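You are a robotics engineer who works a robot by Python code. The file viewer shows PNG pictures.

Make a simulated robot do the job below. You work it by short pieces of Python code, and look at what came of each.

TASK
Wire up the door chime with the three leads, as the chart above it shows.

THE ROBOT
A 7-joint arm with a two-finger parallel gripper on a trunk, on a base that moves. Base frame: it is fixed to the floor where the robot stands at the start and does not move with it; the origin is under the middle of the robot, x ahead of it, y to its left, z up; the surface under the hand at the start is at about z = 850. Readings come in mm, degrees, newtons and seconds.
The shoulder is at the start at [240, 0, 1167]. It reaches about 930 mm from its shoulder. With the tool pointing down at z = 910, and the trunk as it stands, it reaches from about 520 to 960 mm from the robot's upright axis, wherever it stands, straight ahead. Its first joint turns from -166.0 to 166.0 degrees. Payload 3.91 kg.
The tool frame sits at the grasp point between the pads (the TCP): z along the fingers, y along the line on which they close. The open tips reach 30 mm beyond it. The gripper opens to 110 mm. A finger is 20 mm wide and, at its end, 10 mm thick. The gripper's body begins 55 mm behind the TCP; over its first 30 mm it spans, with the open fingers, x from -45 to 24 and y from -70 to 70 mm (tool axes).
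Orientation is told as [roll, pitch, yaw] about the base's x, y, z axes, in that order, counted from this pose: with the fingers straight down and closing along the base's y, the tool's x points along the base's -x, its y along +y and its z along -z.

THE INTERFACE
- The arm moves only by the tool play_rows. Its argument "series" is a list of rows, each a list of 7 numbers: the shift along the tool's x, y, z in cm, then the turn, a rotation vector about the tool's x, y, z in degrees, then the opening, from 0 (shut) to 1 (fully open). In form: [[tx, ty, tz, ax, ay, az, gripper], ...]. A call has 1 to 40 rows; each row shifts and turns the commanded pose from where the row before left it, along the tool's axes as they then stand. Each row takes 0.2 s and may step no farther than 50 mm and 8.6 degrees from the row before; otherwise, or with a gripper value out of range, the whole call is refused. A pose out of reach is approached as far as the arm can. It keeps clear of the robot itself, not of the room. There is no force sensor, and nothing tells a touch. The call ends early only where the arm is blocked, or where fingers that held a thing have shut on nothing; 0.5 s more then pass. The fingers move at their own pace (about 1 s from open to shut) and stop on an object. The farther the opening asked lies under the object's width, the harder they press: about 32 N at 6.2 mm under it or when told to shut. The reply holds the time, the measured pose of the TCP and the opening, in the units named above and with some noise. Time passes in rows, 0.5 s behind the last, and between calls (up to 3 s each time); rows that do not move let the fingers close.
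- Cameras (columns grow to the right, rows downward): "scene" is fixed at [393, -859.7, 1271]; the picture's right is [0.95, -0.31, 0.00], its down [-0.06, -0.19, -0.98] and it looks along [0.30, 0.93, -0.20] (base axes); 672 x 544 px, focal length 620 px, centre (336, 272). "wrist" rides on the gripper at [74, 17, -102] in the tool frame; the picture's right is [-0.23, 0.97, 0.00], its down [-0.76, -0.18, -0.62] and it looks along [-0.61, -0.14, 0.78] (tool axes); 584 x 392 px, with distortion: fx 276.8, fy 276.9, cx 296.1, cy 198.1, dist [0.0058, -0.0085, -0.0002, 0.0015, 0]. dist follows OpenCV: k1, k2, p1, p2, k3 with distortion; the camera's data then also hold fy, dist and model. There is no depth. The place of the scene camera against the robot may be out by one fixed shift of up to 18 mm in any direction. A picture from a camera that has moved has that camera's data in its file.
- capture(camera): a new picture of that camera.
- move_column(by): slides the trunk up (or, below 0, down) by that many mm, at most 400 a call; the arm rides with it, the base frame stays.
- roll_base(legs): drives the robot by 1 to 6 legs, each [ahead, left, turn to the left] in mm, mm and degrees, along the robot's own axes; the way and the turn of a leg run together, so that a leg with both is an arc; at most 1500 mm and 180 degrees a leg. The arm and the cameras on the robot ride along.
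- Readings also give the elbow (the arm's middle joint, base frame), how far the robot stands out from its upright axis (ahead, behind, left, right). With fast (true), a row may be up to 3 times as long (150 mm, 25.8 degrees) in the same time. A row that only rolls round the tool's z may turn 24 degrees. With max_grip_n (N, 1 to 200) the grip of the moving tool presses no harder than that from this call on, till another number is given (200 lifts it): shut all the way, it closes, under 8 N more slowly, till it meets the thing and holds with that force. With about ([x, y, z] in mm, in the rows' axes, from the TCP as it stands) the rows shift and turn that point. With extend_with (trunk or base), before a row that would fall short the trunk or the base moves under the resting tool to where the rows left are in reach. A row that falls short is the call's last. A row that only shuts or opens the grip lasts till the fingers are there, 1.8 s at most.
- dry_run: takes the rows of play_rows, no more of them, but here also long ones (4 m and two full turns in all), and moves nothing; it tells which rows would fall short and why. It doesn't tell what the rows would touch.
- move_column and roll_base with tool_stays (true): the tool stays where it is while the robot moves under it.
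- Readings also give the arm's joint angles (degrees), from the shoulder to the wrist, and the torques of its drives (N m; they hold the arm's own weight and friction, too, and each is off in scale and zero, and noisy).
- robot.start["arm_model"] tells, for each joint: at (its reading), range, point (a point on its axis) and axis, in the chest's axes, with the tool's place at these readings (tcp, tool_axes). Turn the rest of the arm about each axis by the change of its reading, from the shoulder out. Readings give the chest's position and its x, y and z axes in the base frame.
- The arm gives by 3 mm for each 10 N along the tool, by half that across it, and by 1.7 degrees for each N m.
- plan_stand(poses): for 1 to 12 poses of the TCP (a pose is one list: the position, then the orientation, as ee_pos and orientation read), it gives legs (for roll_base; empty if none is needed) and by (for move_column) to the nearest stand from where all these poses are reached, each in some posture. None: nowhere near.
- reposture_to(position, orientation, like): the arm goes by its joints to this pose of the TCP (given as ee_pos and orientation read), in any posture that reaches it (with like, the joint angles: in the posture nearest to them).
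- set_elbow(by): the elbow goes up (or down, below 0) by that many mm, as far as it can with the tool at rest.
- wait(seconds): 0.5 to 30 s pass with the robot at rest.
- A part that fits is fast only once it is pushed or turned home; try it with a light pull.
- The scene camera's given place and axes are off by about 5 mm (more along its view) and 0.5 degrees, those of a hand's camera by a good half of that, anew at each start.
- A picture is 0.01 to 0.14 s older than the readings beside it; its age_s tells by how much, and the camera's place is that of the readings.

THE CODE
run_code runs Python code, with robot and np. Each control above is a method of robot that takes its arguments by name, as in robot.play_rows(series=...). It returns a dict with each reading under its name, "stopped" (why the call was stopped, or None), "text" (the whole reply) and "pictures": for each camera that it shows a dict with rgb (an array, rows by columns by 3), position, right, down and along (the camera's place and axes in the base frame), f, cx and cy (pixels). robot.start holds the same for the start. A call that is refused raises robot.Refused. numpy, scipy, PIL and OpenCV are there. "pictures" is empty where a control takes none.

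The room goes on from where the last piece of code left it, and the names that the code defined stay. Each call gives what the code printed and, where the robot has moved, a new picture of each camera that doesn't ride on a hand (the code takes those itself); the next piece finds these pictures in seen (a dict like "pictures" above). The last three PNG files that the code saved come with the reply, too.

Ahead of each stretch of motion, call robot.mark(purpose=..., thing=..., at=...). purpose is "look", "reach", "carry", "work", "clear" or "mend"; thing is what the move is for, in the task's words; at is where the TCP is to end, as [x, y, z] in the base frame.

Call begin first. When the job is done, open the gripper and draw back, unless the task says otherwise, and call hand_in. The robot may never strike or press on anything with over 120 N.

Request:
begin()

```text
The code runs in /workdir/runs/start0.
clock: 0.0
ee_pos: [565.1, -261.7, 1254.3]
orientation: [0.0, 0.0, 0.1]
grip_width: 110.1
joint angles: [-17.0, 110.4, 60.8, 101.8, 62.0, 112.1, 84.3]
joint torques: [-0.51, 12.67, -7.38, -3.45, -0.09, 0.19, 0.0]
elbow: [564.4, 69.4, 1310.5]
trunk travel left (down, up): [-682.0, 0.0]
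robot x, y, heading: [-2.0, 5.1, 0.2]
stands out: [646.0, 340.0, 340.0, 340.0]
chest position: [140.2, -1.2, 1167.3]
chest axes: [[1.0, 0.0, 0.0], [0.0, 1.0, 0.0], [0.0, 0.0, 1.0]]
at 0 s; pictures: scene
```

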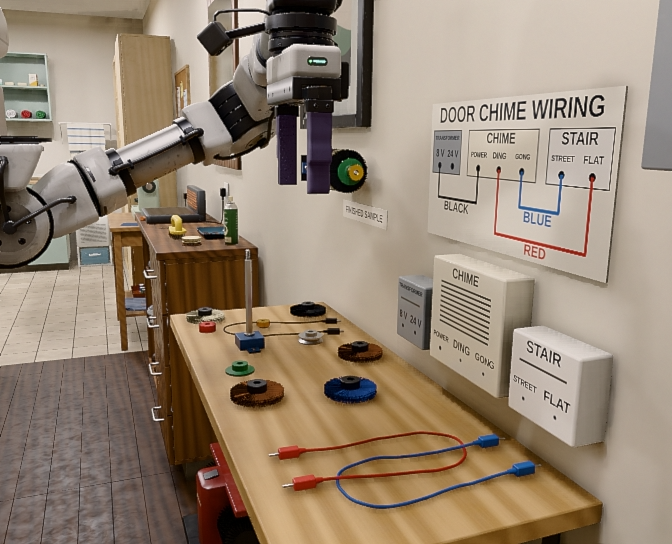

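```python
from PIL import Image
import cv2
print({k:v for k,v in robot.start.items() if k not in('pictures',)})
s=robot.capture(camera='scene'); w=robot.capture(camera='wrist')
print(w['text'])
for n,r in (('scene',s),('wrist',w)):
    p=r['pictures'][n]; print({k:v for k,v in p.items() if k!='rgb'})
S0=s['pictures']['scene'];W0=w['pictures']['wrist']
Image.fromarray(S0['rgb']).resize((1344,1088),Image.LANCZOS).save('s.png')
Image.fromarray(W0['rgb']).resize((1168,784),Image.LANCZOS).save('w.png')
Image.fromarray(S0['rgb'][80:460,380:640]).resize((1040,1520),Image.LANCZOS).save('c.png')
```

```text
{'stopped': None, 'text': 'clock: 0.0\nee_pos: [565.1, -261.7, 1254.3]\norientation: [0.0, 0.0, 0.1]\ngrip_width: 110.1\njoint angles: [-17.0, 110.4, 60.8, 101.8, 62.0, 112.1, 84.3]\njoint torques: [-0.51, 12.67, -7.38, -3.45, -0.09, 0.19, 0.0]\nelbow: [564.4, 69.4, 1310.5]\ntrunk travel left (down, up): [-682.0, 0.0]\nrobot x, y, heading: [-2.0, 5.1, 0.2]\nstands out: [646.0, 340.0, 340.0, 340.0]\nchest position: [140.2, -1.2, 1167.3]\nchest axes: [[1.0, 0.0, 0.0], [0.0, 1.0, 0.0], [0.0, 0.0, 1.0]]', 'clock': 0.0, 'ee_pos': [565.1, -261.7, 1254.3], 'orientation': [0.0, 0.0, 0.1], 'grip_width': 110.1, 'joint angles': [-17.0, 110.4, 60.8, 101.8, 62.0, 112.1, 84.3], 'joint torques': [-0.51, 12.67, -7.38, -3.45, -0.09, 0.19, 0.0], 'elbow': [564.4, 69.4, 1310.5], 'trunk travel left (down, up)': [-682.0, 0.0], 'robot x, y, heading': [-2.0, 5.1, 0.2], 'stands out': [646.0, 340.0, 340.0, 340.0], 'chest position': [140.2, -1.2, 1167.3], 'chest axes': [[1.0, 0.0, 0.0], [0.0, 1.0, 0.0], [0.0, 0.0, 1.0]], 'arm_model': {'at': [-17.02, 110.4, 60.85, 101.77, 62.04, 112.08, 84.32], 'range': [[-164.0, 164.0], [-66.0, 124.0], [-147.0, 147.0], [2.0, 147.0], [-164.0, 164.0], [-115.0, 115.0], [-172.0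, 172.0]], 'point': [[100.0, 0.0, 100.0], [100.0, 0.0, 0.0], [196.8, 29.6, 37.6], [425.9, 67.6, 141.6], [447.0, -35.6, 200.2], [424.6, -261.3, 292.2], [424.6, -261.3, 222.2]], 'axis': [[0.0, 0.0, -1.0], [0.2927, -0.9562, 0.0], [0.8962, 0.2744, 0.3486], [0.4337, -0.3767, -0.8185], [-0.0915, -0.9221, 0.3759], [0.9951, -0.0988, 0.0], [0.0, 0.0001, -1.0]], 'slides': [False, False, False, False, False, False, False], 'tcp': [424.6, -261.3, 87.2], 'tool_axes': [[-1.0, -0.0001, 0.0], [-0.0001, 1.0, 0.0001], [0.0, 0.0001, -1.0]]}}
taken
{'position': array([ 393. , -859.7, 1271. ]), 'right': array([ 0.951 , -0.3091,  0.    ]), 'down': array([-0.0632, -0.1943, -0.9789]), 'along': array([ 0.3026,  0.931 , -0.2043]), 'f': 620.2, 'cx': 336.0, 'cy': 272.0, 'age_s': 0.098}
{'position': array([ 490.5, -243.4, 1357.4]), 'right': array([2.260e-01, 9.742e-01, 8.000e-04]), 'down': array([ 0.7615, -0.1772,  0.6236]), 'along': array([ 0.6076, -0.1402, -0.7818]), 'f': 276.8, 'cx': 296.1, 'cy': 198.1, 'fy': 276.9, 'dist': array([ 0.0058, -0.0085, -0.0002,  0.0015,  0.    ]), 'model': 'radial', 'age_s': 0.036}
at 0 s; pictures: s.png, w.png, c.png
```

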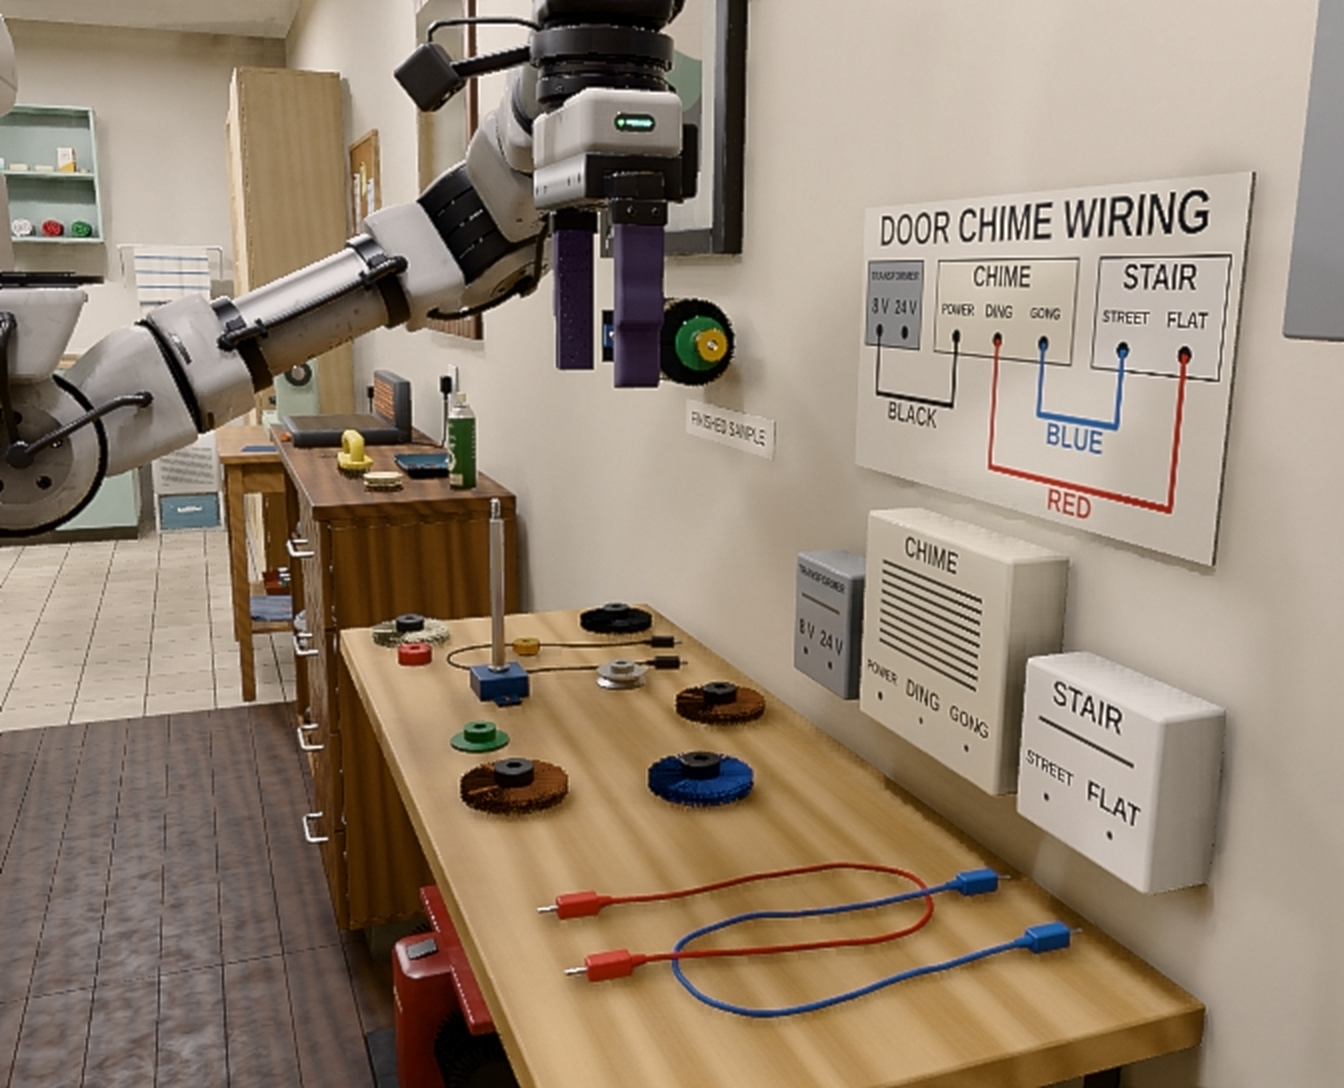

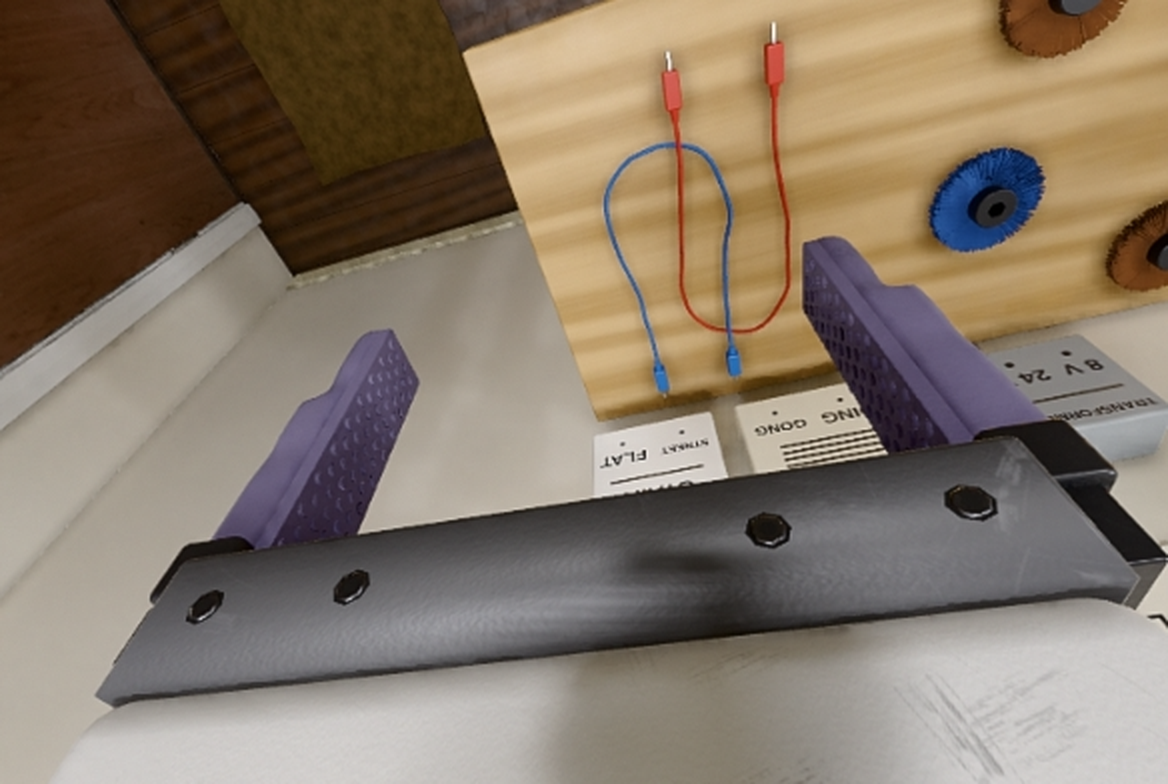

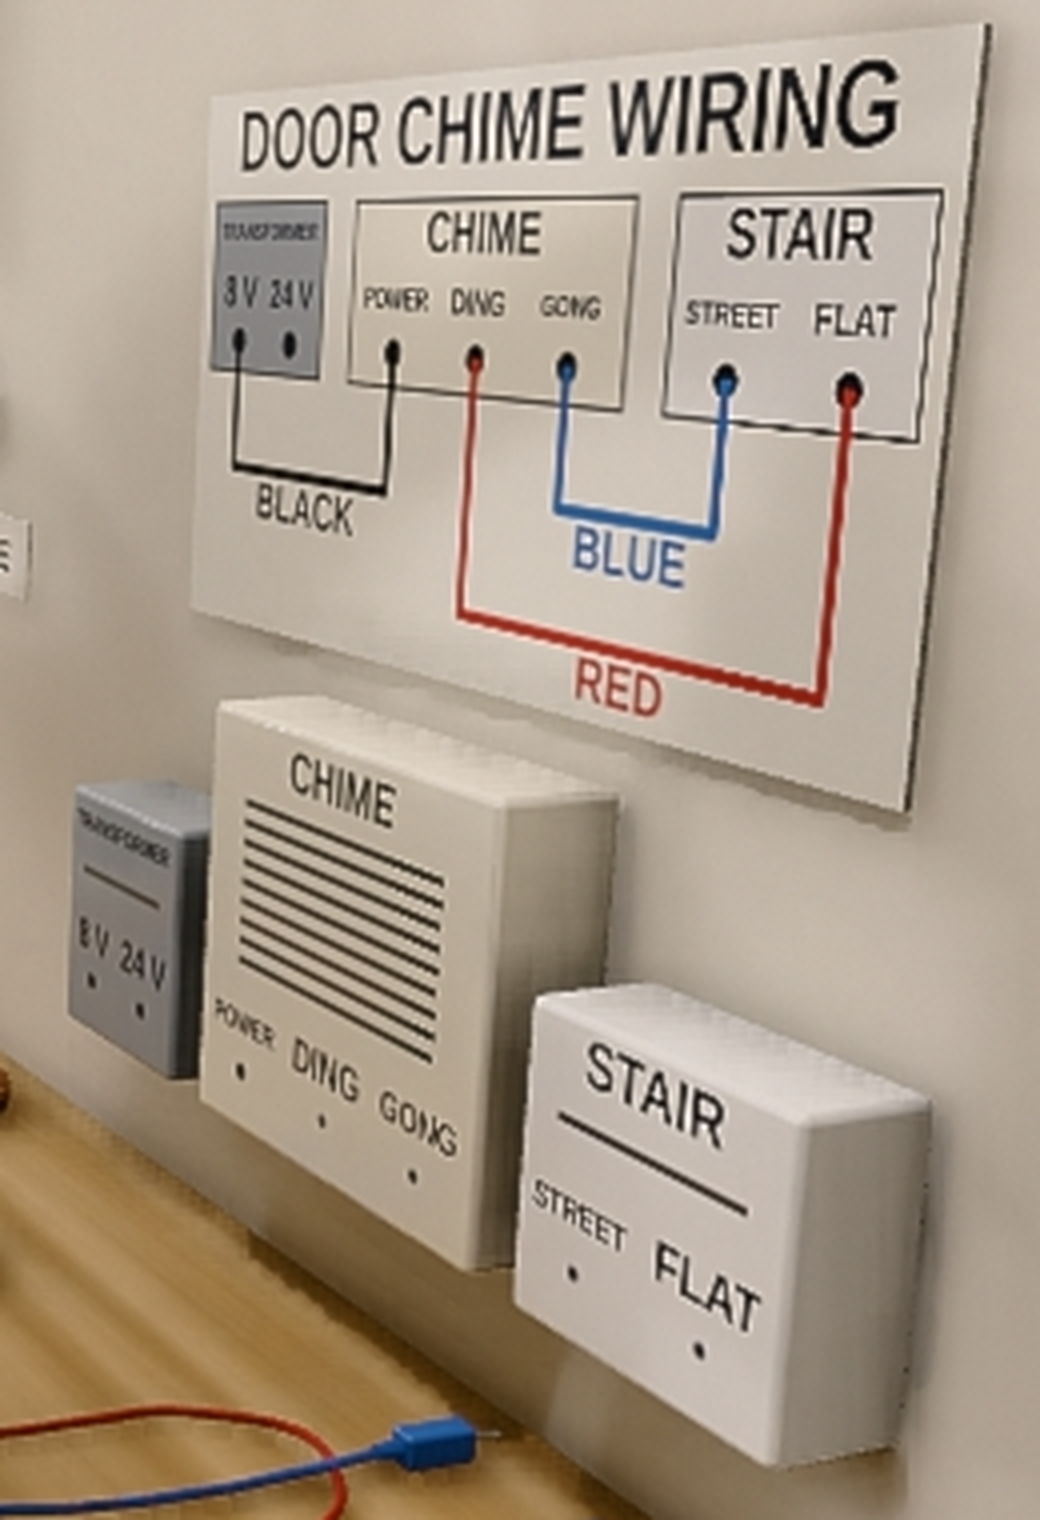

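```python
from scipy.spatial.transform import Rotation as Rot
np.set_printoptions(precision=2,suppress=True,linewidth=150)
def ray(P,u,v):
    fy=P.get('fy',P['f'])
    if 'dist' in P:
        K=np.array([[P['f'],0,P['cx']],[0,fy,P['cy']],[0,0,1]])
        x,y=cv2.undistortPoints(np.array([[[u,v]]],float),K,np.array(P['dist']))[0,0]
    else: x,y=(u-P['cx'])/P['f'],(v-P['cy'])/fy
    d=np.array(P['along'])+x*np.array(P['right'])+y*np.array(P['down'])
    return np.array(P['position'],float),d/np.linalg.norm(d)
def onplane(P,u,v,val,ax=2):
    o,d=ray(P,u,v); return o+d*(val-o[ax])/d[ax]
def proj(P,X):
    X=np.array(X,float)-P['position']; c=np.array([X@P['right'],X@P['down'],X@P['along']])
    K=np.array([[P['f'],0,P['cx']],[0,P.get('fy',P['f']),P['cy']],[0,0,1]])
    return cv2.projectPoints(c[None],np.zeros(3),np.zeros(3),K,np.array(P.get('dist',np.zeros(5))))[0][0,0]
def tri(*obs):
    A=np.zeros((3,3));b=np.zeros(3);rs=[]
    for P,u,v in obs:
        o,d=ray(P,u,v);M=np.eye(3)-np.outer(d,d);A+=M;b+=M@o;rs.append((o,M))
    X=np.linalg.solve(A,b)
    return X,[round(float(np.linalg.norm(M@(X-o))),2) for o,M in rs]
from PIL import ImageDraw
def crop(P,x0,y0,x1,y1,k,name,pts=(),grid=10):
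    im=Image.fromarray(P['rgb'][y0:y1,x0:x1]).resize(((x1-x0)*k,(y1-y0)*k),Image.BICUBIC)
    d=ImageDraw.Draw(im)
    for x in range(-(-x0//grid)*grid,x1,grid):
        X=(x-x0+.5)*k; d.line([X,0,X,8],fill=(0,0,0)); d.text((X+2,8),str(x),fill=(0,100,0))
    for y in range(-(-y0//grid)*grid,y1,grid):
        Y=(y-y0+.5)*k; d.line([0,Y,8,Y],fill=(0,0,0)); d.text((10,Y-4),str(y),fill=(0,100,0))
    for u,v in pts:
        X=(u-x0+.5)*k;Y=(v-y0+.5)*k; d.line([X-5,Y,X+5,Y],fill=(0,255,0)); d.line([X,Y-5,X,Y+5],fill=(0,255,0))
    im.save(name)
crop(S0,255,420,555,520,5,'a.png')
crop(W0,290,0,410,230,6,'b.png')
crop(S0,170,240,400,370,6,'c.png')
for n,(a,b) in dict(flat=((554.5,417.3),(311.3,221.7)),street=((523,398),(340.7,215.7)),gong=((482.7,373.7),(387,206)),ding=((460,360),(419.5,199)),v24=((414.6,332.3),(517,181.5)),v8=((402.5,325),(533.3,176.3)),
   redAtip=((269,454.5),(386,11)),redBtip=((282,485.5),(334,26)),blueA=((489,441),(366.5,180.5)),blueB=((523.5,468.5),(330.3,189)),corner=((601.5,503.5),(298,209))).items():
    print(n,*tri((S0,*a),(W0,*b)))
for n,a in dict(blkA=(331,320.5),blkB=(333,331),blkbend=(223.5,330),post=(250,345),c1=(170,315),c2=(324,302)).items(): print(n,onplane(S0,*a,855))
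```

```text
flat [ 851.71 -296.48  961.32] [8.23, 8.23]
street [ 848.12 -239.1   962.32] [8.18, 8.18]
gong [ 842.22 -153.39  963.65] [8.16, 8.16]
ding [838.64 -96.28 964.04] [7.89, 7.89]
v24 [844.41  71.   955.7 ] [7.75, 7.75]
v8 [829.12  86.92 965.89] [8.28, 8.28]
redAtip [ 549.14 -123.44  871.66] [8.92, 8.92]
redBtip [ 549.76 -199.47  870.33] [9.88, 9.88]
blueA [ 845.98 -172.46  870.98] [7.96, 7.96]
blueB [ 849.1  -250.22  871.33] [9.15, 9.15]
corner [ 898.21 -332.86  861.86] [8.18, 8.18]
blkA [822.54 500.5  855.  ]
blkB [801.4  418.71 855.  ]
blkbend [567.62 502.71 855.  ]
post [605.6  378.44 855.  ]
c1 [459.76 669.16 855.  ]
c2 [857.75 673.67 855.  ]
at 0 s; pictures: a.png, b.png, c.png
```

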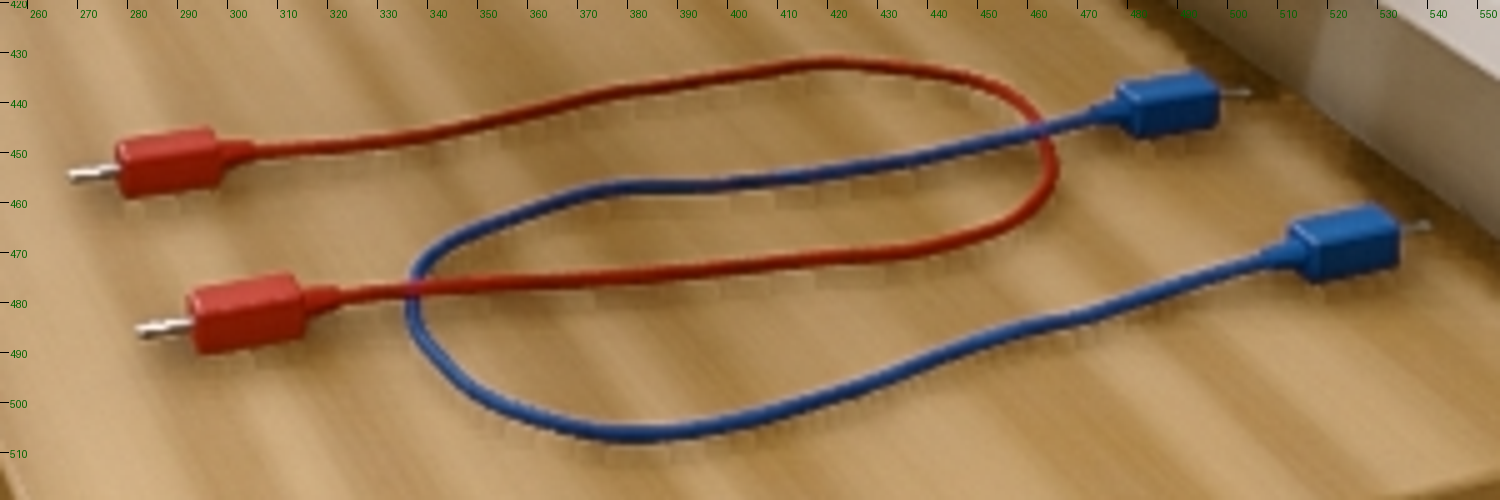

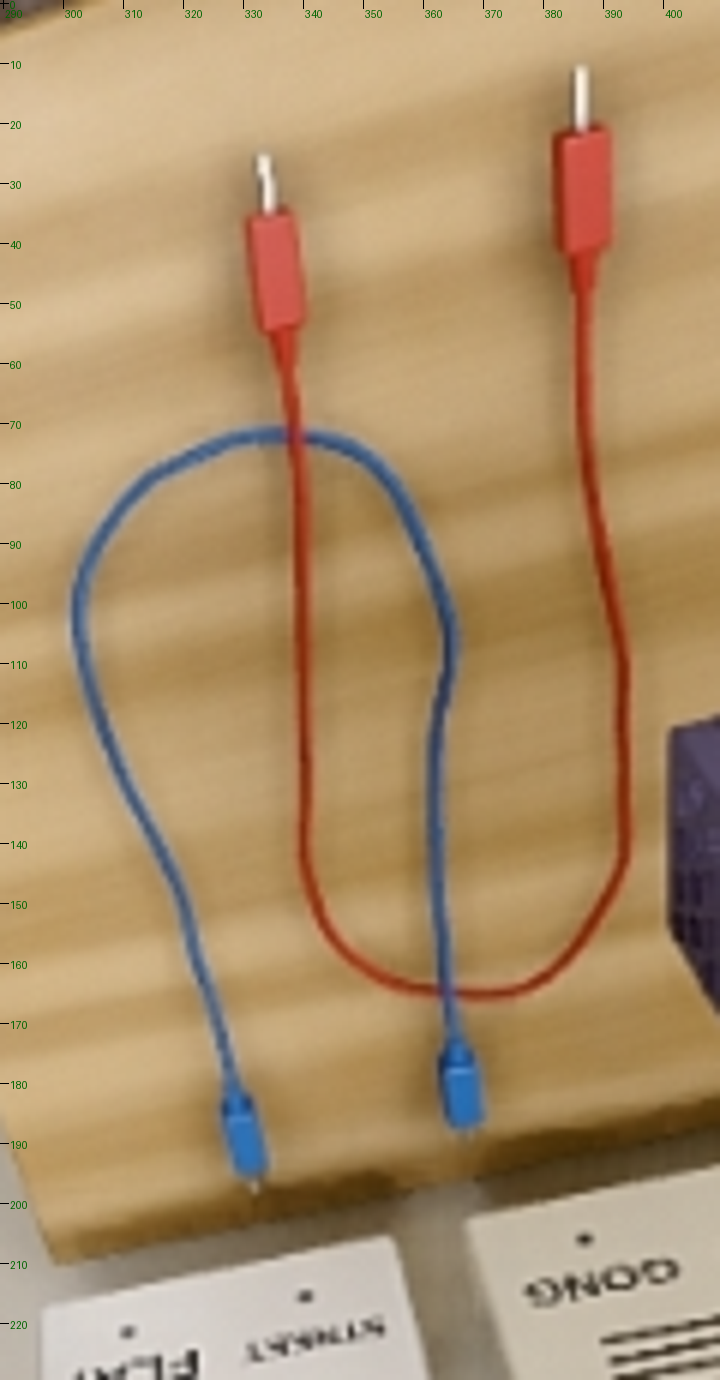

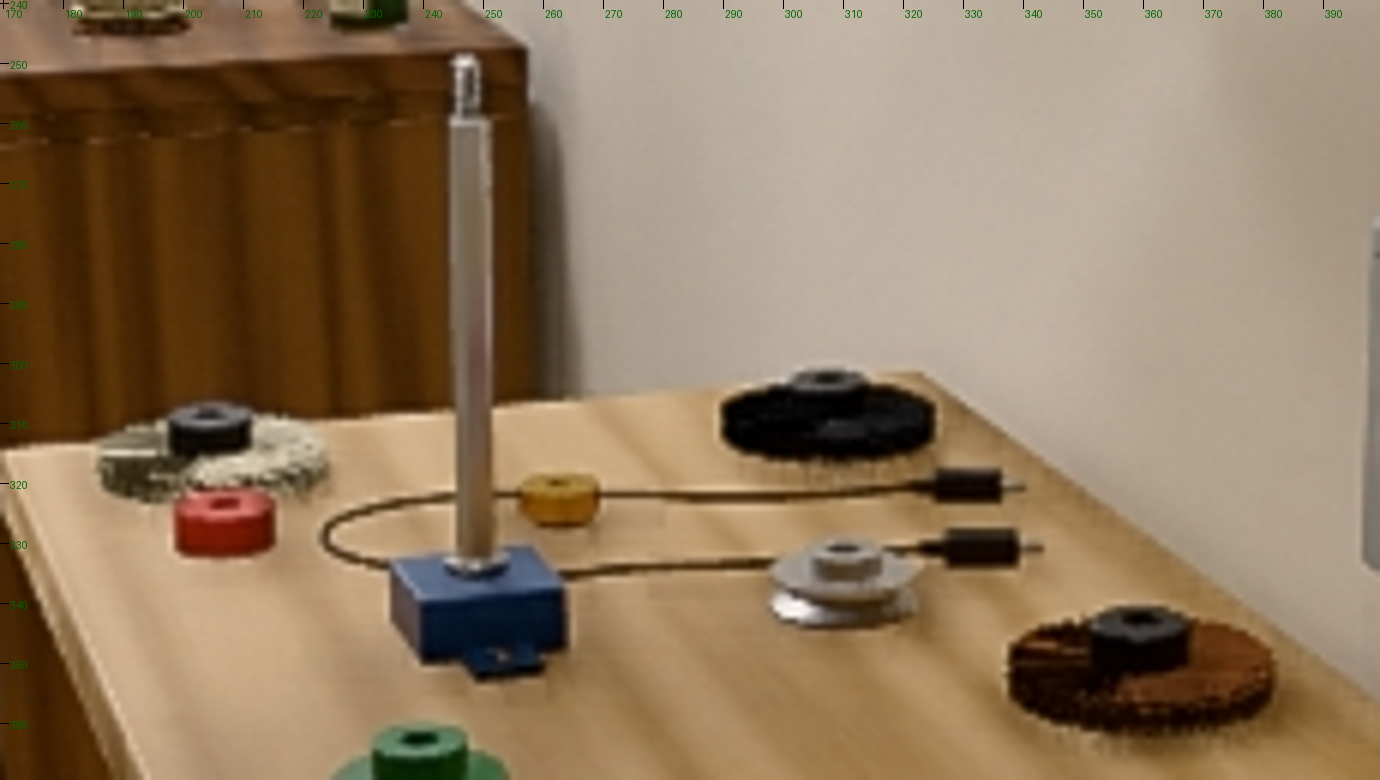

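```python
R0=np.diag([-1.,1,-1])
def Rof(o): return Rot.from_euler('xyz',o,degrees=True).as_matrix()@R0
def oof(R): return Rot.from_matrix(R@R0.T).as_euler('xyz',degrees=True)
print(w.keys())
p0=np.array(robot.start['ee_pos']);Rs=Rof(robot.start['orientation'])
tips=[p0+Rs@np.array([a,b,30]) for a in(-10,10) for b in(-65,-55,55,65)]
body=[p0+Rs@np.array([a,b,c]) for a in(-45,24) for b in(-70,0,70) for c in(-55,-85)]
crop(S0,190,0,380,210,6,'a.png',[proj(S0,t) for t in tips+body])
crop(W0,140,100,480,240,4,'b.png',[proj(W0,t) for t in tips])
for n,a in dict(blueA=(366.3,182),blueB=(330.3,190),redA=(386.3,31),redB=(335.3,44.5),redAtip=(386.2,10.5),redAf=(386.2,20.6),redAr=(386.3,41),blueAf=(366.7,188)).items(): print(n,onplane(W0,*a,857),onplane(W0,*a,863))
print(onplane(W0,298.5,210,850),onplane(S0,601.5,503.5,850))
```

```text
dict_keys(['stopped', 'text', 'taken', 'pictures'])
blueA [ 870.24 -171.94  857.  ] [ 865.69 -172.8   863.  ]
blueB [ 874.12 -252.62  857.  ] [ 869.52 -252.51  863.  ]
redA [ 586.69 -121.17  857.  ] [ 585.54 -122.64  863.  ]
redB [ 587.19 -201.14  857.  ] [ 586.03 -201.64  863.  ]
redAtip [ 559.52 -120.58  857.  ] [ 558.69 -122.05  863.  ]
redAf [ 572.63 -120.94  857.  ] [ 571.64 -122.41  863.  ]
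redAr [ 600.72 -121.55  857.  ] [ 599.39 -123.01  863.  ]
blueAf [ 887.07 -172.25  857.  ] [ 882.32 -173.11  863.  ]
[ 922.15 -337.07  850.  ] [ 900.04 -323.08  850.  ]
at 0 s; pictures: a.png, b.png
```

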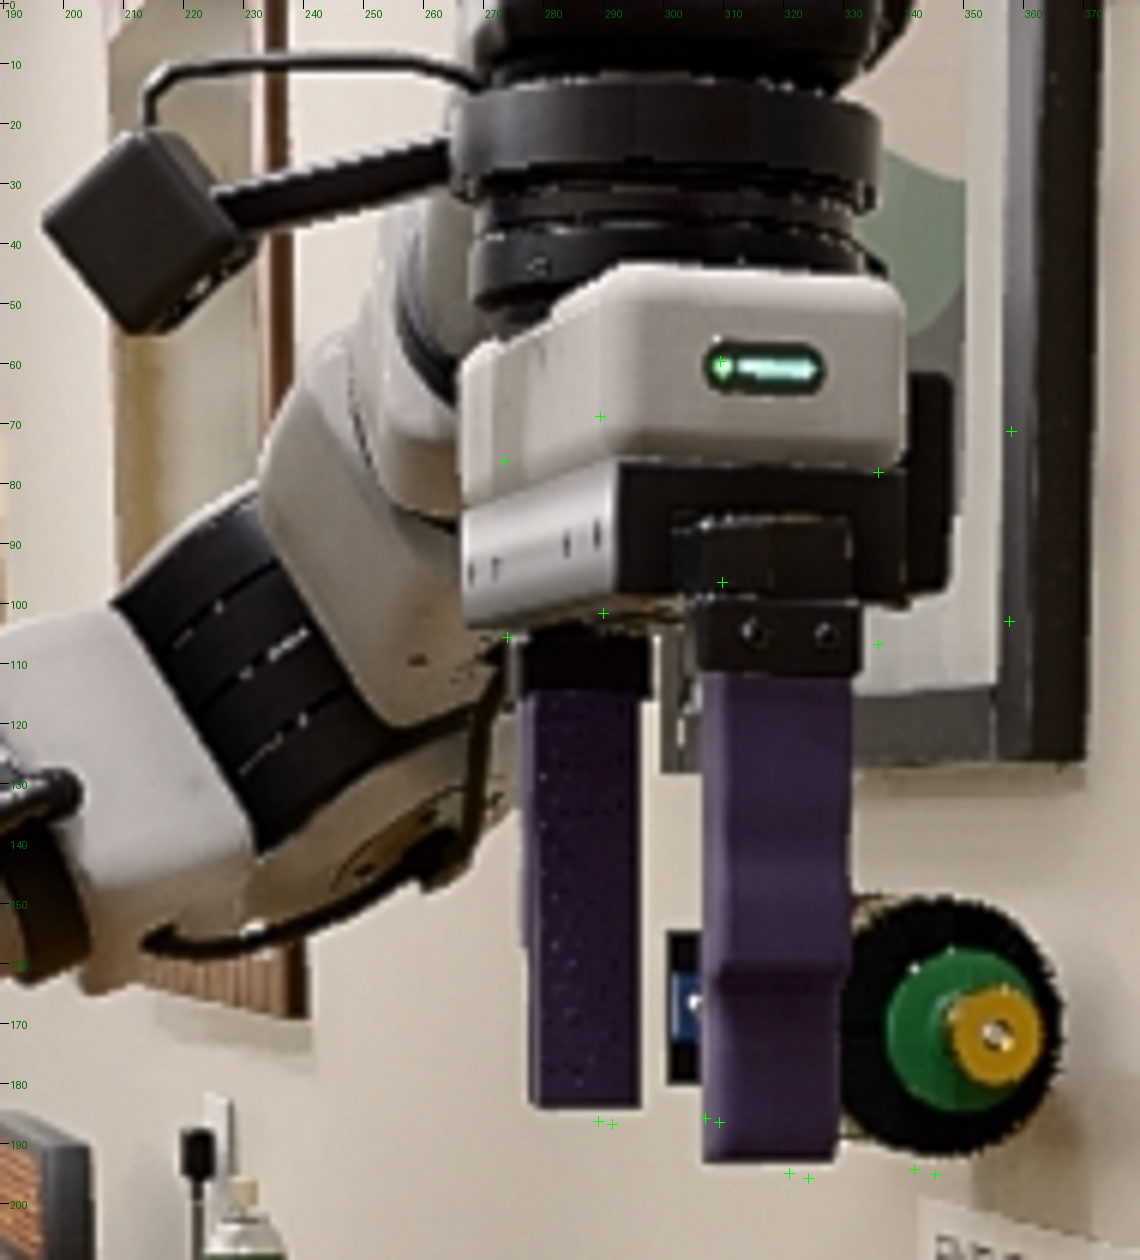

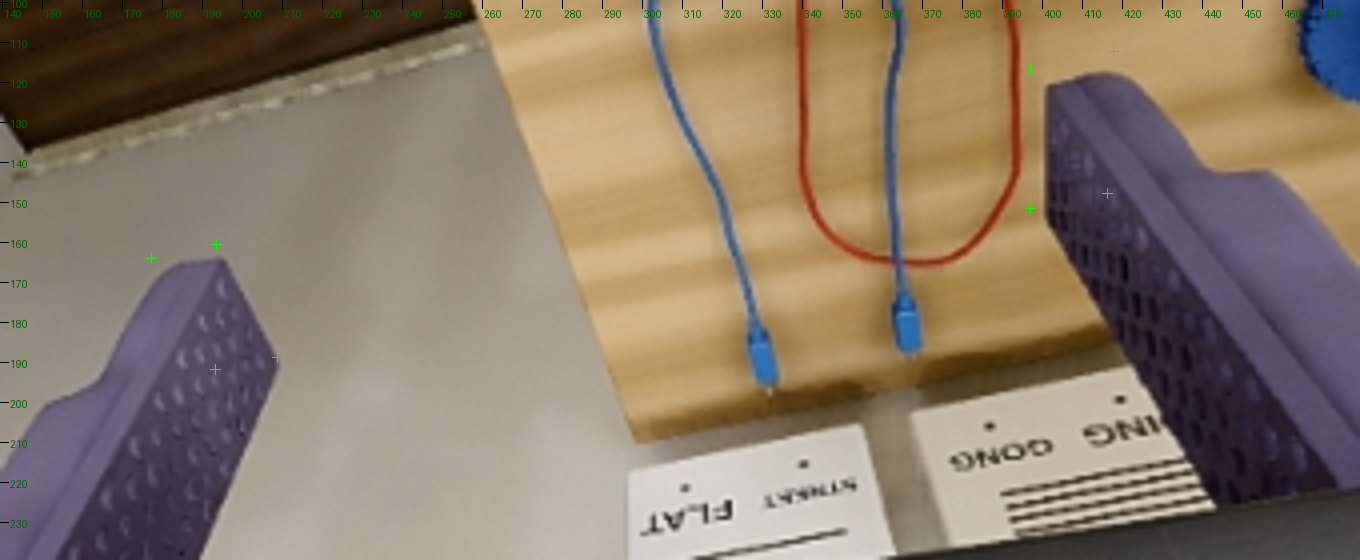

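```python
for i in range(6):
    r=robot.capture(camera='wrist');P=r['pictures']['wrist'];print(P['position'],np.round(P['along'],4).tolist(),np.round(P['right'],4).tolist(),np.abs(P['rgb'].astype(int)-W0['rgb']).mean())
print(r['taken'])
print(robot.dry_run(series=[[0,0,1,0,0,0,1]]))
```

```text
[ 490.5 -243.4 1357.4] [0.6076, -0.1402, -0.7818] [0.226, 0.9742, 0.0008] 4.26087095797223
[ 490.5 -243.4 1357.4] [0.6076, -0.1402, -0.7818] [0.226, 0.9742, 0.0008] 8.058728799739074
[ 490.5 -243.4 1357.4] [0.6076, -0.1402, -0.7818] [0.226, 0.9742, 0.0008] 3.2840601994222345
[ 490.5 -243.4 1357.4] [0.6076, -0.1402, -0.7818] [0.226, 0.9742, 0.0008] 3.134972567794241
[ 490.5 -243.4 1357.4] [0.6076, -0.1402, -0.7818] [0.226, 0.9742, 0.0008] 4.8112317701053025
[ 490.5 -243.4 1357.4] [0.6076, -0.1402, -0.7818] [0.226, 0.9742, 0.0008] 2.2507731688565835

{'stopped': None, 'text': 'every row is in reach', 'every row is in reach': '', 'pictures': {}}
at 0 s; pictures: scene
```

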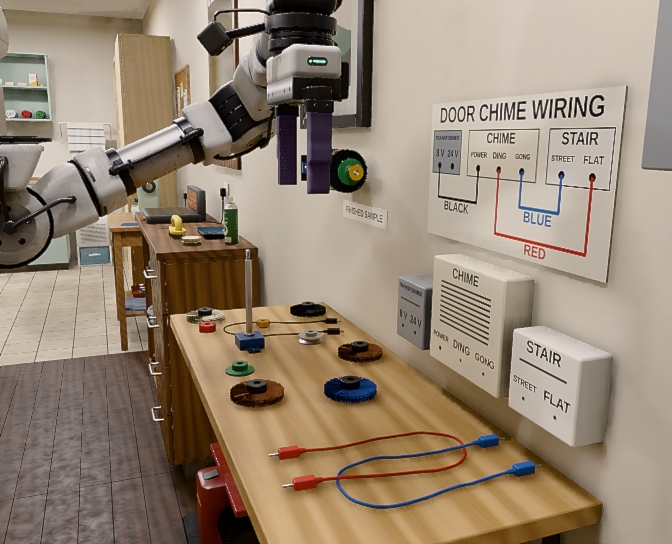

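```python
from scipy.optimize import least_squares
last=robot.start
def snap(cam,n=8):
    ims=[]
    for i in range(n):
        P=robot.capture(camera=cam)['pictures'][cam]; ims.append(P['rgb'].astype(float))
    P=dict(P);P['flt']=np.mean(ims,0);P['rgb']=np.clip(P['flt']+.5,0,255).astype(np.uint8);P['cam']=cam
    P['ee']=np.array(last['ee_pos']);P['R']=Rof(last['orientation']);P['w']=last['grip_width']
    return P
def blob(P,u,v,r=4):
    g=P['flt'].mean(2)
    for it in range(3):
        iu,iv=int(round(u)),int(round(v)); sub=g[iv-r:iv+r+1,iu-r:iu+r+1]
        bg=np.median(np.r_[sub[0],sub[-1],sub[:,0],sub[:,-1]]); wt=np.clip(bg-sub,0,None); wt=np.clip(wt-.15*wt.max(),0,None)
        yy,xx=np.mgrid[iv-r:iv+r+1,iu-r:iu+r+1]; u,v=(wt*xx).sum()/wt.sum(),(wt*yy).sum()/wt.sum()
    return (float(u),float(v))
PIC={'s0':snap('scene'),'w0':snap('wrist')}
def camR(P): 
    U,_,Vt=np.linalg.svd(np.array([P['right'],P['down'],P['along']]).T); return U@Vt
Rm=PIC['w0']['R'].T@camR(PIC['w0']); tm=PIC['w0']['R'].T@(PIC['w0']['position']-PIC['w0']['ee']); print(tm,np.round(Rm,4).tolist())
OBS=[] # (pic,name,u,v,sigma)
TOBS=[] # (pic,toolpoint,u,v,sigma)
for n,(a,b) in dict(flat=((554.5,417.3),(311,221.5)),street=((523,398),(340.5,215.5)),gong=((482.7,373.7),(387,206)),ding=((460,360),(419.5,199)),v24=((414.6,332.3),(503.5,182)),v8=((402.5,325),(533.3,176.3))).items():
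    a=blob(PIC['s0'],*a);OBS.append(('s0',n,*a,.3))
    if n!='v24': b=blob(PIC['w0'],*b,3);OBS.append(('w0',n,*b,.3))
    print(n,a,b)
OBS.append(('s0','power',*blob(PIC['s0'],439.7,347.5),.3))
OBS+=[('s0','rAtip',268.2,454.6,.6),('w0','rAtip',386.2,10.5,.6),('s0','rBtip',281.8,485.5,.6),('w0','rBtip',333.3,25.3,.6),('s0','corner',601.8,502.5,1),('w0','corner',298.8,210.2,1)]
TOBS+=[('w0',(10,-55,30),195,163.8,1),('w0',(-10,-55,30),209.3,190.5,1),('w0',(10,55,30),400.8,120.8,1),('w0',(-10,55,30),400.8,154,1),
 ('s0',(10,55,30),277.7,184,1),('s0',(-10,55,30),296.3,184,1),('s0',(10,-55,30),306.6,193,1)]
CAL=np.zeros(12);PTS={}
def fix(P,c=None,dp=None):
    c=CAL if c is None else c
    Q=dict(P);Rc=camR(P)
    if 'dist' in P: t,r=c[6:9],c[9:12]
    else: t,r=c[0:3],c[3:6]
    if dp is not None: t=t+dp[:3];r=r+dp[3:]
    Q['position']=P['position']+Rc@t; Rc=Rc@Rot.from_rotvec(np.radians(r)).as_matrix()
    Q['right'],Q['down'],Q['along']=Rc.T
    Q['cx']=P['cx']-.5;Q['cy']=P['cy']-.5
    return Q
def BA(verbose=True,extra=None):
    global CAL,PTS,DP
    names=[n for n in dict.fromkeys(o[1] for o in OBS) if sum(o[1]==n for o in OBS)>1]
    X0=[tri(*[(fix(PIC[o[0]]),o[2],o[3]) for o in OBS if o[1]==n])[0] for n in names]
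    wp=[k for k in dict.fromkeys(o[0] for o in OBS) if 'dist' in PIC[k]]
    def res(x,show=False):
        c=x[:12];X=dict(zip(names,x[12:12+3*len(names)].reshape(-1,3)));dp=dict(zip(wp,x[12+3*len(names):].reshape(-1,6)))
        C={k:fix(PIC[k],c,dp.get(k)) for k in set(o[0] for o in OBS)}
        r=[c/np.array([12]*3+[.4]*3+[2.5]*3+[.25]*3)]
        for k in wp: r.append(dp[k]/np.array([.25]*3+[.05]*3))
        for k,n,u,v,s in OBS:
            if n in X:
                e=proj(C[k],X[n])-(u,v);r.append(e/s)
                if show and np.abs(e/s).max()>1.5: print(' big',k,n,e)
        for k,t,u,v,s in TOBS:
            e=proj(fix(PIC[k],c),PIC[k]['ee']+PIC[k]['R']@np.array(t))-(u,v);r.append(e/s)
            if show and np.abs(e/s).max()>1: print(' tool',k,t,e)
        if extra: r.append(np.array(extra(X)))
        return np.concatenate(r)
    sol=least_squares(res,np.r_[CAL,np.ravel(X0),np.zeros(6*len(wp))],diff_step=None,x_scale=1.)
    CAL=sol.x[:12];PTS=dict(zip(names,sol.x[12:12+3*len(names)].reshape(-1,3)));DP=dict(zip(wp,sol.x[12+3*len(names):].reshape(-1,6)))
    sd=np.sqrt(np.diag(np.linalg.inv(sol.jac.T@sol.jac)))
    if verbose:
        res(sol.x,True);print('cost',2*sol.cost,len(sol.fun)-len(sol.x));print(CAL,'\n',sd[:12])
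        for i,n in enumerate(names): print(n,PTS[n],sd[12+3*i:15+3*i])
BA()
S=fix(PIC['s0'])
zt=PTS['corner'][2]
for n,a in dict(blkA=(330.5,320.3,6),blkB=(333,330.7,6),blkbend=(223.5,329,2),blkAleg=(262,322,2),blkBleg=(280,334,2),post=(249,333,25),nut=(263,325,0),silver=(310,340,0),brown2=(360,355,0),blackw=(307,312,0),bluew=(350,393,0),brown1=(257,397,0),green=(240,371,0),c1=(170,314.5,0),c2=(323,301.5,0)).items(): print(n,onplane(S,a[0],a[1],zt+a[2]))
print('label',onplane(S,365,214,PTS['corner'][0],0))
```

```text
[  74.57   18.43 -103.1 ] [[-0.2277, -0.7611, -0.6073], [0.9737, -0.1785, -0.1413], [-0.0009, -0.6236, 0.7818]]
flat (554.3305072155654, 417.20441796488785) (310.8386880472058, 221.5657125888461)
street (522.6608480668825, 397.9675948667068) (340.42326605761167, 215.60273142537523)
gong (482.64033803087415, 373.6067750222073) (386.95916831658735, 206.11888064442516)
ding (460.0024808102034, 359.8800966056679) (419.58391902774724, 199.44490811918882)
v24 (414.56062999442486, 332.18165768444527) (503.5, 182)
v8 (402.43671649428023, 324.7658711304411) (532.6833704023119, 176.27733950645302)
 tool w0 (-10, -55, 30) [0.57 1.23]
 tool w0 (10, 55, 30) [-0.18 -1.1 ]
cost 12.15702587763305 22
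[12.06  0.24 -5.2  -0.16  0.24 -0.61 -1.33 -1.47  1.63  0.22 -0.04 -0.06] 
 [2.74 3.17 6.24 0.28 0.24 0.23 0.74 0.63 0.69 0.21 0.23 0.17]
flat [ 865.28 -300.7   953.68] [3.86 1.67 3.76]
street [ 862.38 -241.49  953.78] [3.85 1.76 3.8 ]
gong [ 858.05 -152.81  953.91] [3.95 2.3  3.96]
ding [855.47 -93.56 953.67] [4.09 2.88 4.13]
v8 [846.46  95.36 953.73] [4.94 5.84 5.04]
rAtip [ 557.09 -123.09  861.92] [1.64 2.34 4.46]
rBtip [ 557.5  -201.89  861.88] [1.56 1.84 4.32]
corner [ 915.98 -335.64  853.24] [5.29 2.85 5.57]
blkA [830.63 461.6  859.24]
blkB [811.36 382.86 859.24]
blkbend [583.32 474.96 855.24]
blkAleg [676.88 505.06 855.24]
blkBleg [696.31 404.23 855.24]
post [619.97 358.4  878.24]
nut [675.58 487.34 853.24]
silver [749.67 351.68 853.24]
brown2 [819.53 232.63 853.24]
blackw [802.69 566.18 853.24]
bluew [737.1   58.89 853.24]
brown1 [583.4   87.34 853.24]
green [576.26 213.05 853.24]
c1 [476.89 635.23 853.24]
c2 [870.96 653.52 853.24]
label [ 915.98  473.65 1105.2 ]
at 0 s; pictures: none, as the robot has not moved
```

```python
from scipy.interpolate import PchipInterpolator
CMD=dict(p=np.array(last['ee_pos']),R=Rof(last['orientation']),g=110.)
def tipnow(): return np.array(last['ee_pos'])+Rof(last['orientation'])[:,2]*30
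def tipcmd(): return CMD['p']+CMD['R'][:,2]*30
def plan(wps,v=40,wr=7.5,start=None):
    # wps: (tip position, [roll,pitch,yaw], opening mm); smooth path through them
    st=start or CMD
    o0=oof(st['R']); o0[2]+=360*round((st.get('yaw',o0[2])-o0[2])/360)
    K=np.array([np.r_[st['p']+st['R'][:,2]*30,o0,st['g']]]+[np.r_[a,b,c] for a,b,c in wps],float)
    d=[max(np.linalg.norm(b[:3]-a[:3])/v,np.linalg.norm(b[3:6]-a[3:6])/wr,1e-2) for a,b in zip(K,K[1:])]
    s=np.r_[0,np.cumsum(d)];f=PchipInterpolator(s,K);n=max(1,int(np.ceil(s[-1])))+(2 if s[-1]>2 else 0)
    while True:
        wt=np.ones(n)
        if n>=5: wt[[0,-1]]=.35;wt[[1,-2]]=.75
        ss=np.cumsum(wt)/wt.sum()*s[-1]; rows=[];p,R=st['p'],st['R']
        for k in f(np.minimum(ss,s[-1])):
            R2=Rof(k[3:6]);p2=k[:3]-R2[:,2]*30
            rows.append([*(R.T@(p2-p)/10),*np.degrees(Rot.from_matrix(R.T@R2).as_rotvec()),float(np.clip(k[6]/110,0,1))]);p,R=p2,R2
        A=np.array(rows)
        if np.linalg.norm(A[:,:3],axis=1).max()<4.95 and np.linalg.norm(A[:,3:6],axis=1).max()<8.5: break
        n+=1
    return A.tolist(),dict(p=p,R=R,g=K[-1,6],yaw=K[-1,5])
def report():
    print('stopped',last['stopped'],'| tip',tipnow(),'cmd',tipcmd(),'ori',last['orientation'],'w',last['grip_width'],'\n q',last['joint angles'],'tq',last['joint torques'],'elbow',last['elbow'],'t',last['clock'])
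def go(wps,v=40,wr=7.5):
    global last
    rows,end=plan(wps,v,wr)
    t=robot.dry_run(series=rows)['text']
    if 'every row is in reach' not in t: raise Exception(t)
    last=robot.play_rows(series=rows);CMD.update(end);report()
    if last['stopped']: print(last['text']);raise Exception('stopped')
def grip(mm,**k):
    global last
    last=robot.play_rows(series=[[0]*6+[mm/110]],**k);CMD['g']=mm;report()
def mark(pur,thing,tip,o): robot.mark(purpose=pur,thing=thing,at=[float(x) for x in np.array(tip)-Rof(o)[:,2]*30])
def show(P,name,k=2): Image.fromarray(P['rgb']).resize((P['rgb'].shape[1]*k,P['rgb'].shape[0]*k),Image.BICUBIC).save(name)
mark('reach','blue lead, first plug',[867,-172,859],[0,-40,0])
go([([715,-200,1050],[0,-24,0],70)])
PIC['w1']=snap('wrist');PIC['s1']=snap('scene');show(PIC['w1'],'a.png')
P=PIC['w1'];print(P['R'].T@(P['position']-P['ee']),np.degrees(Rot.from_matrix(Rm.T@P['R'].T@camR(P)).as_rotvec()));print(last['text'])
```

```text
stopped None | tip [ 713.65 -198.6  1051.67] cmd [ 715. -200. 1050.] ori [0.0, -23.9, 0.0] w 68.9 
 q [-32.2, 101.9, 81.9, 116.7, 99.6, 89.7, 94.8] tq [-0.91, 13.96, -9.3, -2.54, 0.43, 0.03, -0.01] elbow [558.2, 156.7, 1246.7] t 2.2
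[  74.78   16.5  -102.27] [-0.01 -0.07  0.02]
clock: 2.2
ee_pos: [701.5, -198.6, 1079.1]
orientation: [0.0, -23.9, 0.0]
grip_width: 68.9
joint angles: [-32.2, 101.9, 81.9, 116.7, 99.6, 89.7, 94.8]
joint torques: [-0.91, 13.96, -9.3, -2.54, 0.43, 0.03, -0.01]
elbow: [558.2, 156.7, 1246.7]
joints allow a turn about the tool's z of: [70.0, -270.0]
trunk travel left (down, up): [-682.0, 0.0]
robot x, y, heading: [-2.0, 5.1, 0.2]
stands out: [723.0, 340.0, 340.0, 340.0]
chest position: [140.2, -1.3, 1167.5]
chest axes: [[1.0, 0.0, 0.0], [0.0, 1.0, 0.0001], [0.0, -0.0001, 1.0]]
at 2 s; pictures: scene, a.png
```

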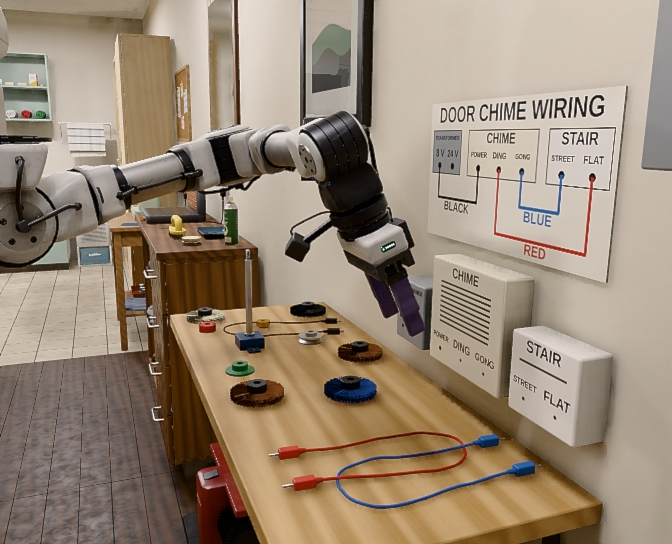

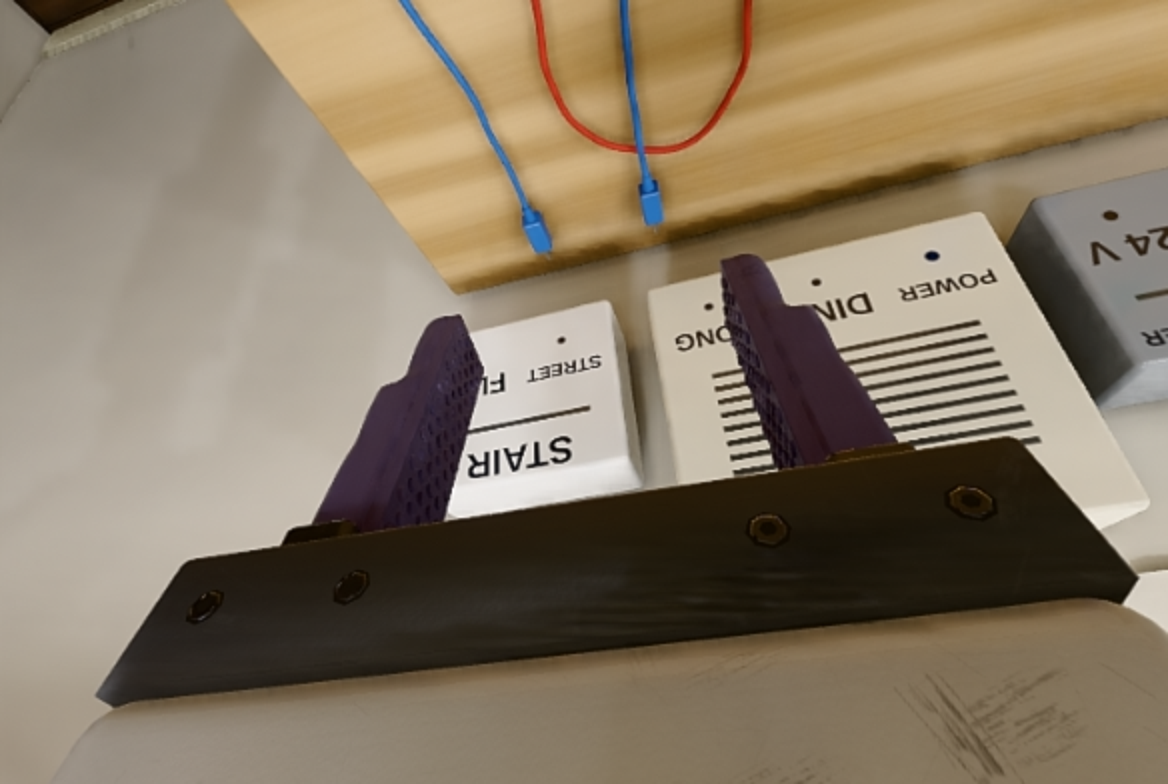

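```python
print(PIC['w1']['position'],PIC['w1']['ee'],CMD['p'])
for i in range(3):
    last=robot.wait(seconds=.5);P=robot.capture(camera='wrist')['pictures']['wrist']
    print(P['position'],last['ee_pos'],last['orientation'],np.round(P['along'],4).tolist(),last['joint angles'],last['grip_width'],last['chest position'],last['joint torques'])
crop(PIC['w1'],200,70,400,210,7,'a.png')
```

```text
[ 591.7 -182.1 1142.3] [ 701.5 -198.6 1079.1] [ 702.8  -200.   1077.41]
[ 591.7 -182.2 1142.3] [701.6, -198.7, 1079.1] [0.0, -23.9, 0.0] [0.8719, -0.1423, -0.4685] [-32.2, 101.9, 82.0, 116.6, 99.6, 89.7, 94.8] 68.9 [140.2, -1.2, 1167.5] [-0.71, 13.47, -8.49, -2.25, 0.41, 0.17, 0.0]
[ 591.7 -182.2 1142.3] [701.6, -198.6, 1079.1] [0.0, -23.9, 0.0] [0.8719, -0.1422, -0.4687] [-32.2, 101.9, 82.0, 116.6, 99.6, 89.7, 94.8] 68.9 [140.2, -1.2, 1167.5] [-0.65, 13.04, -8.94, -2.46, 0.45, 0.12, 0.06]
[ 591.7 -182.2 1142.3] [701.6, -198.6, 1079.1] [0.0, -23.9, 0.0] [0.8719, -0.1423, -0.4687] [-32.2, 101.9, 82.0, 116.6, 99.6, 89.7, 94.8] 68.9 [140.2, -1.2, 1167.5] [-0.34, 13.1, -8.98, -2.18, 0.43, 0.16, 0.02]
at 4 s; pictures: scene, a.png
```

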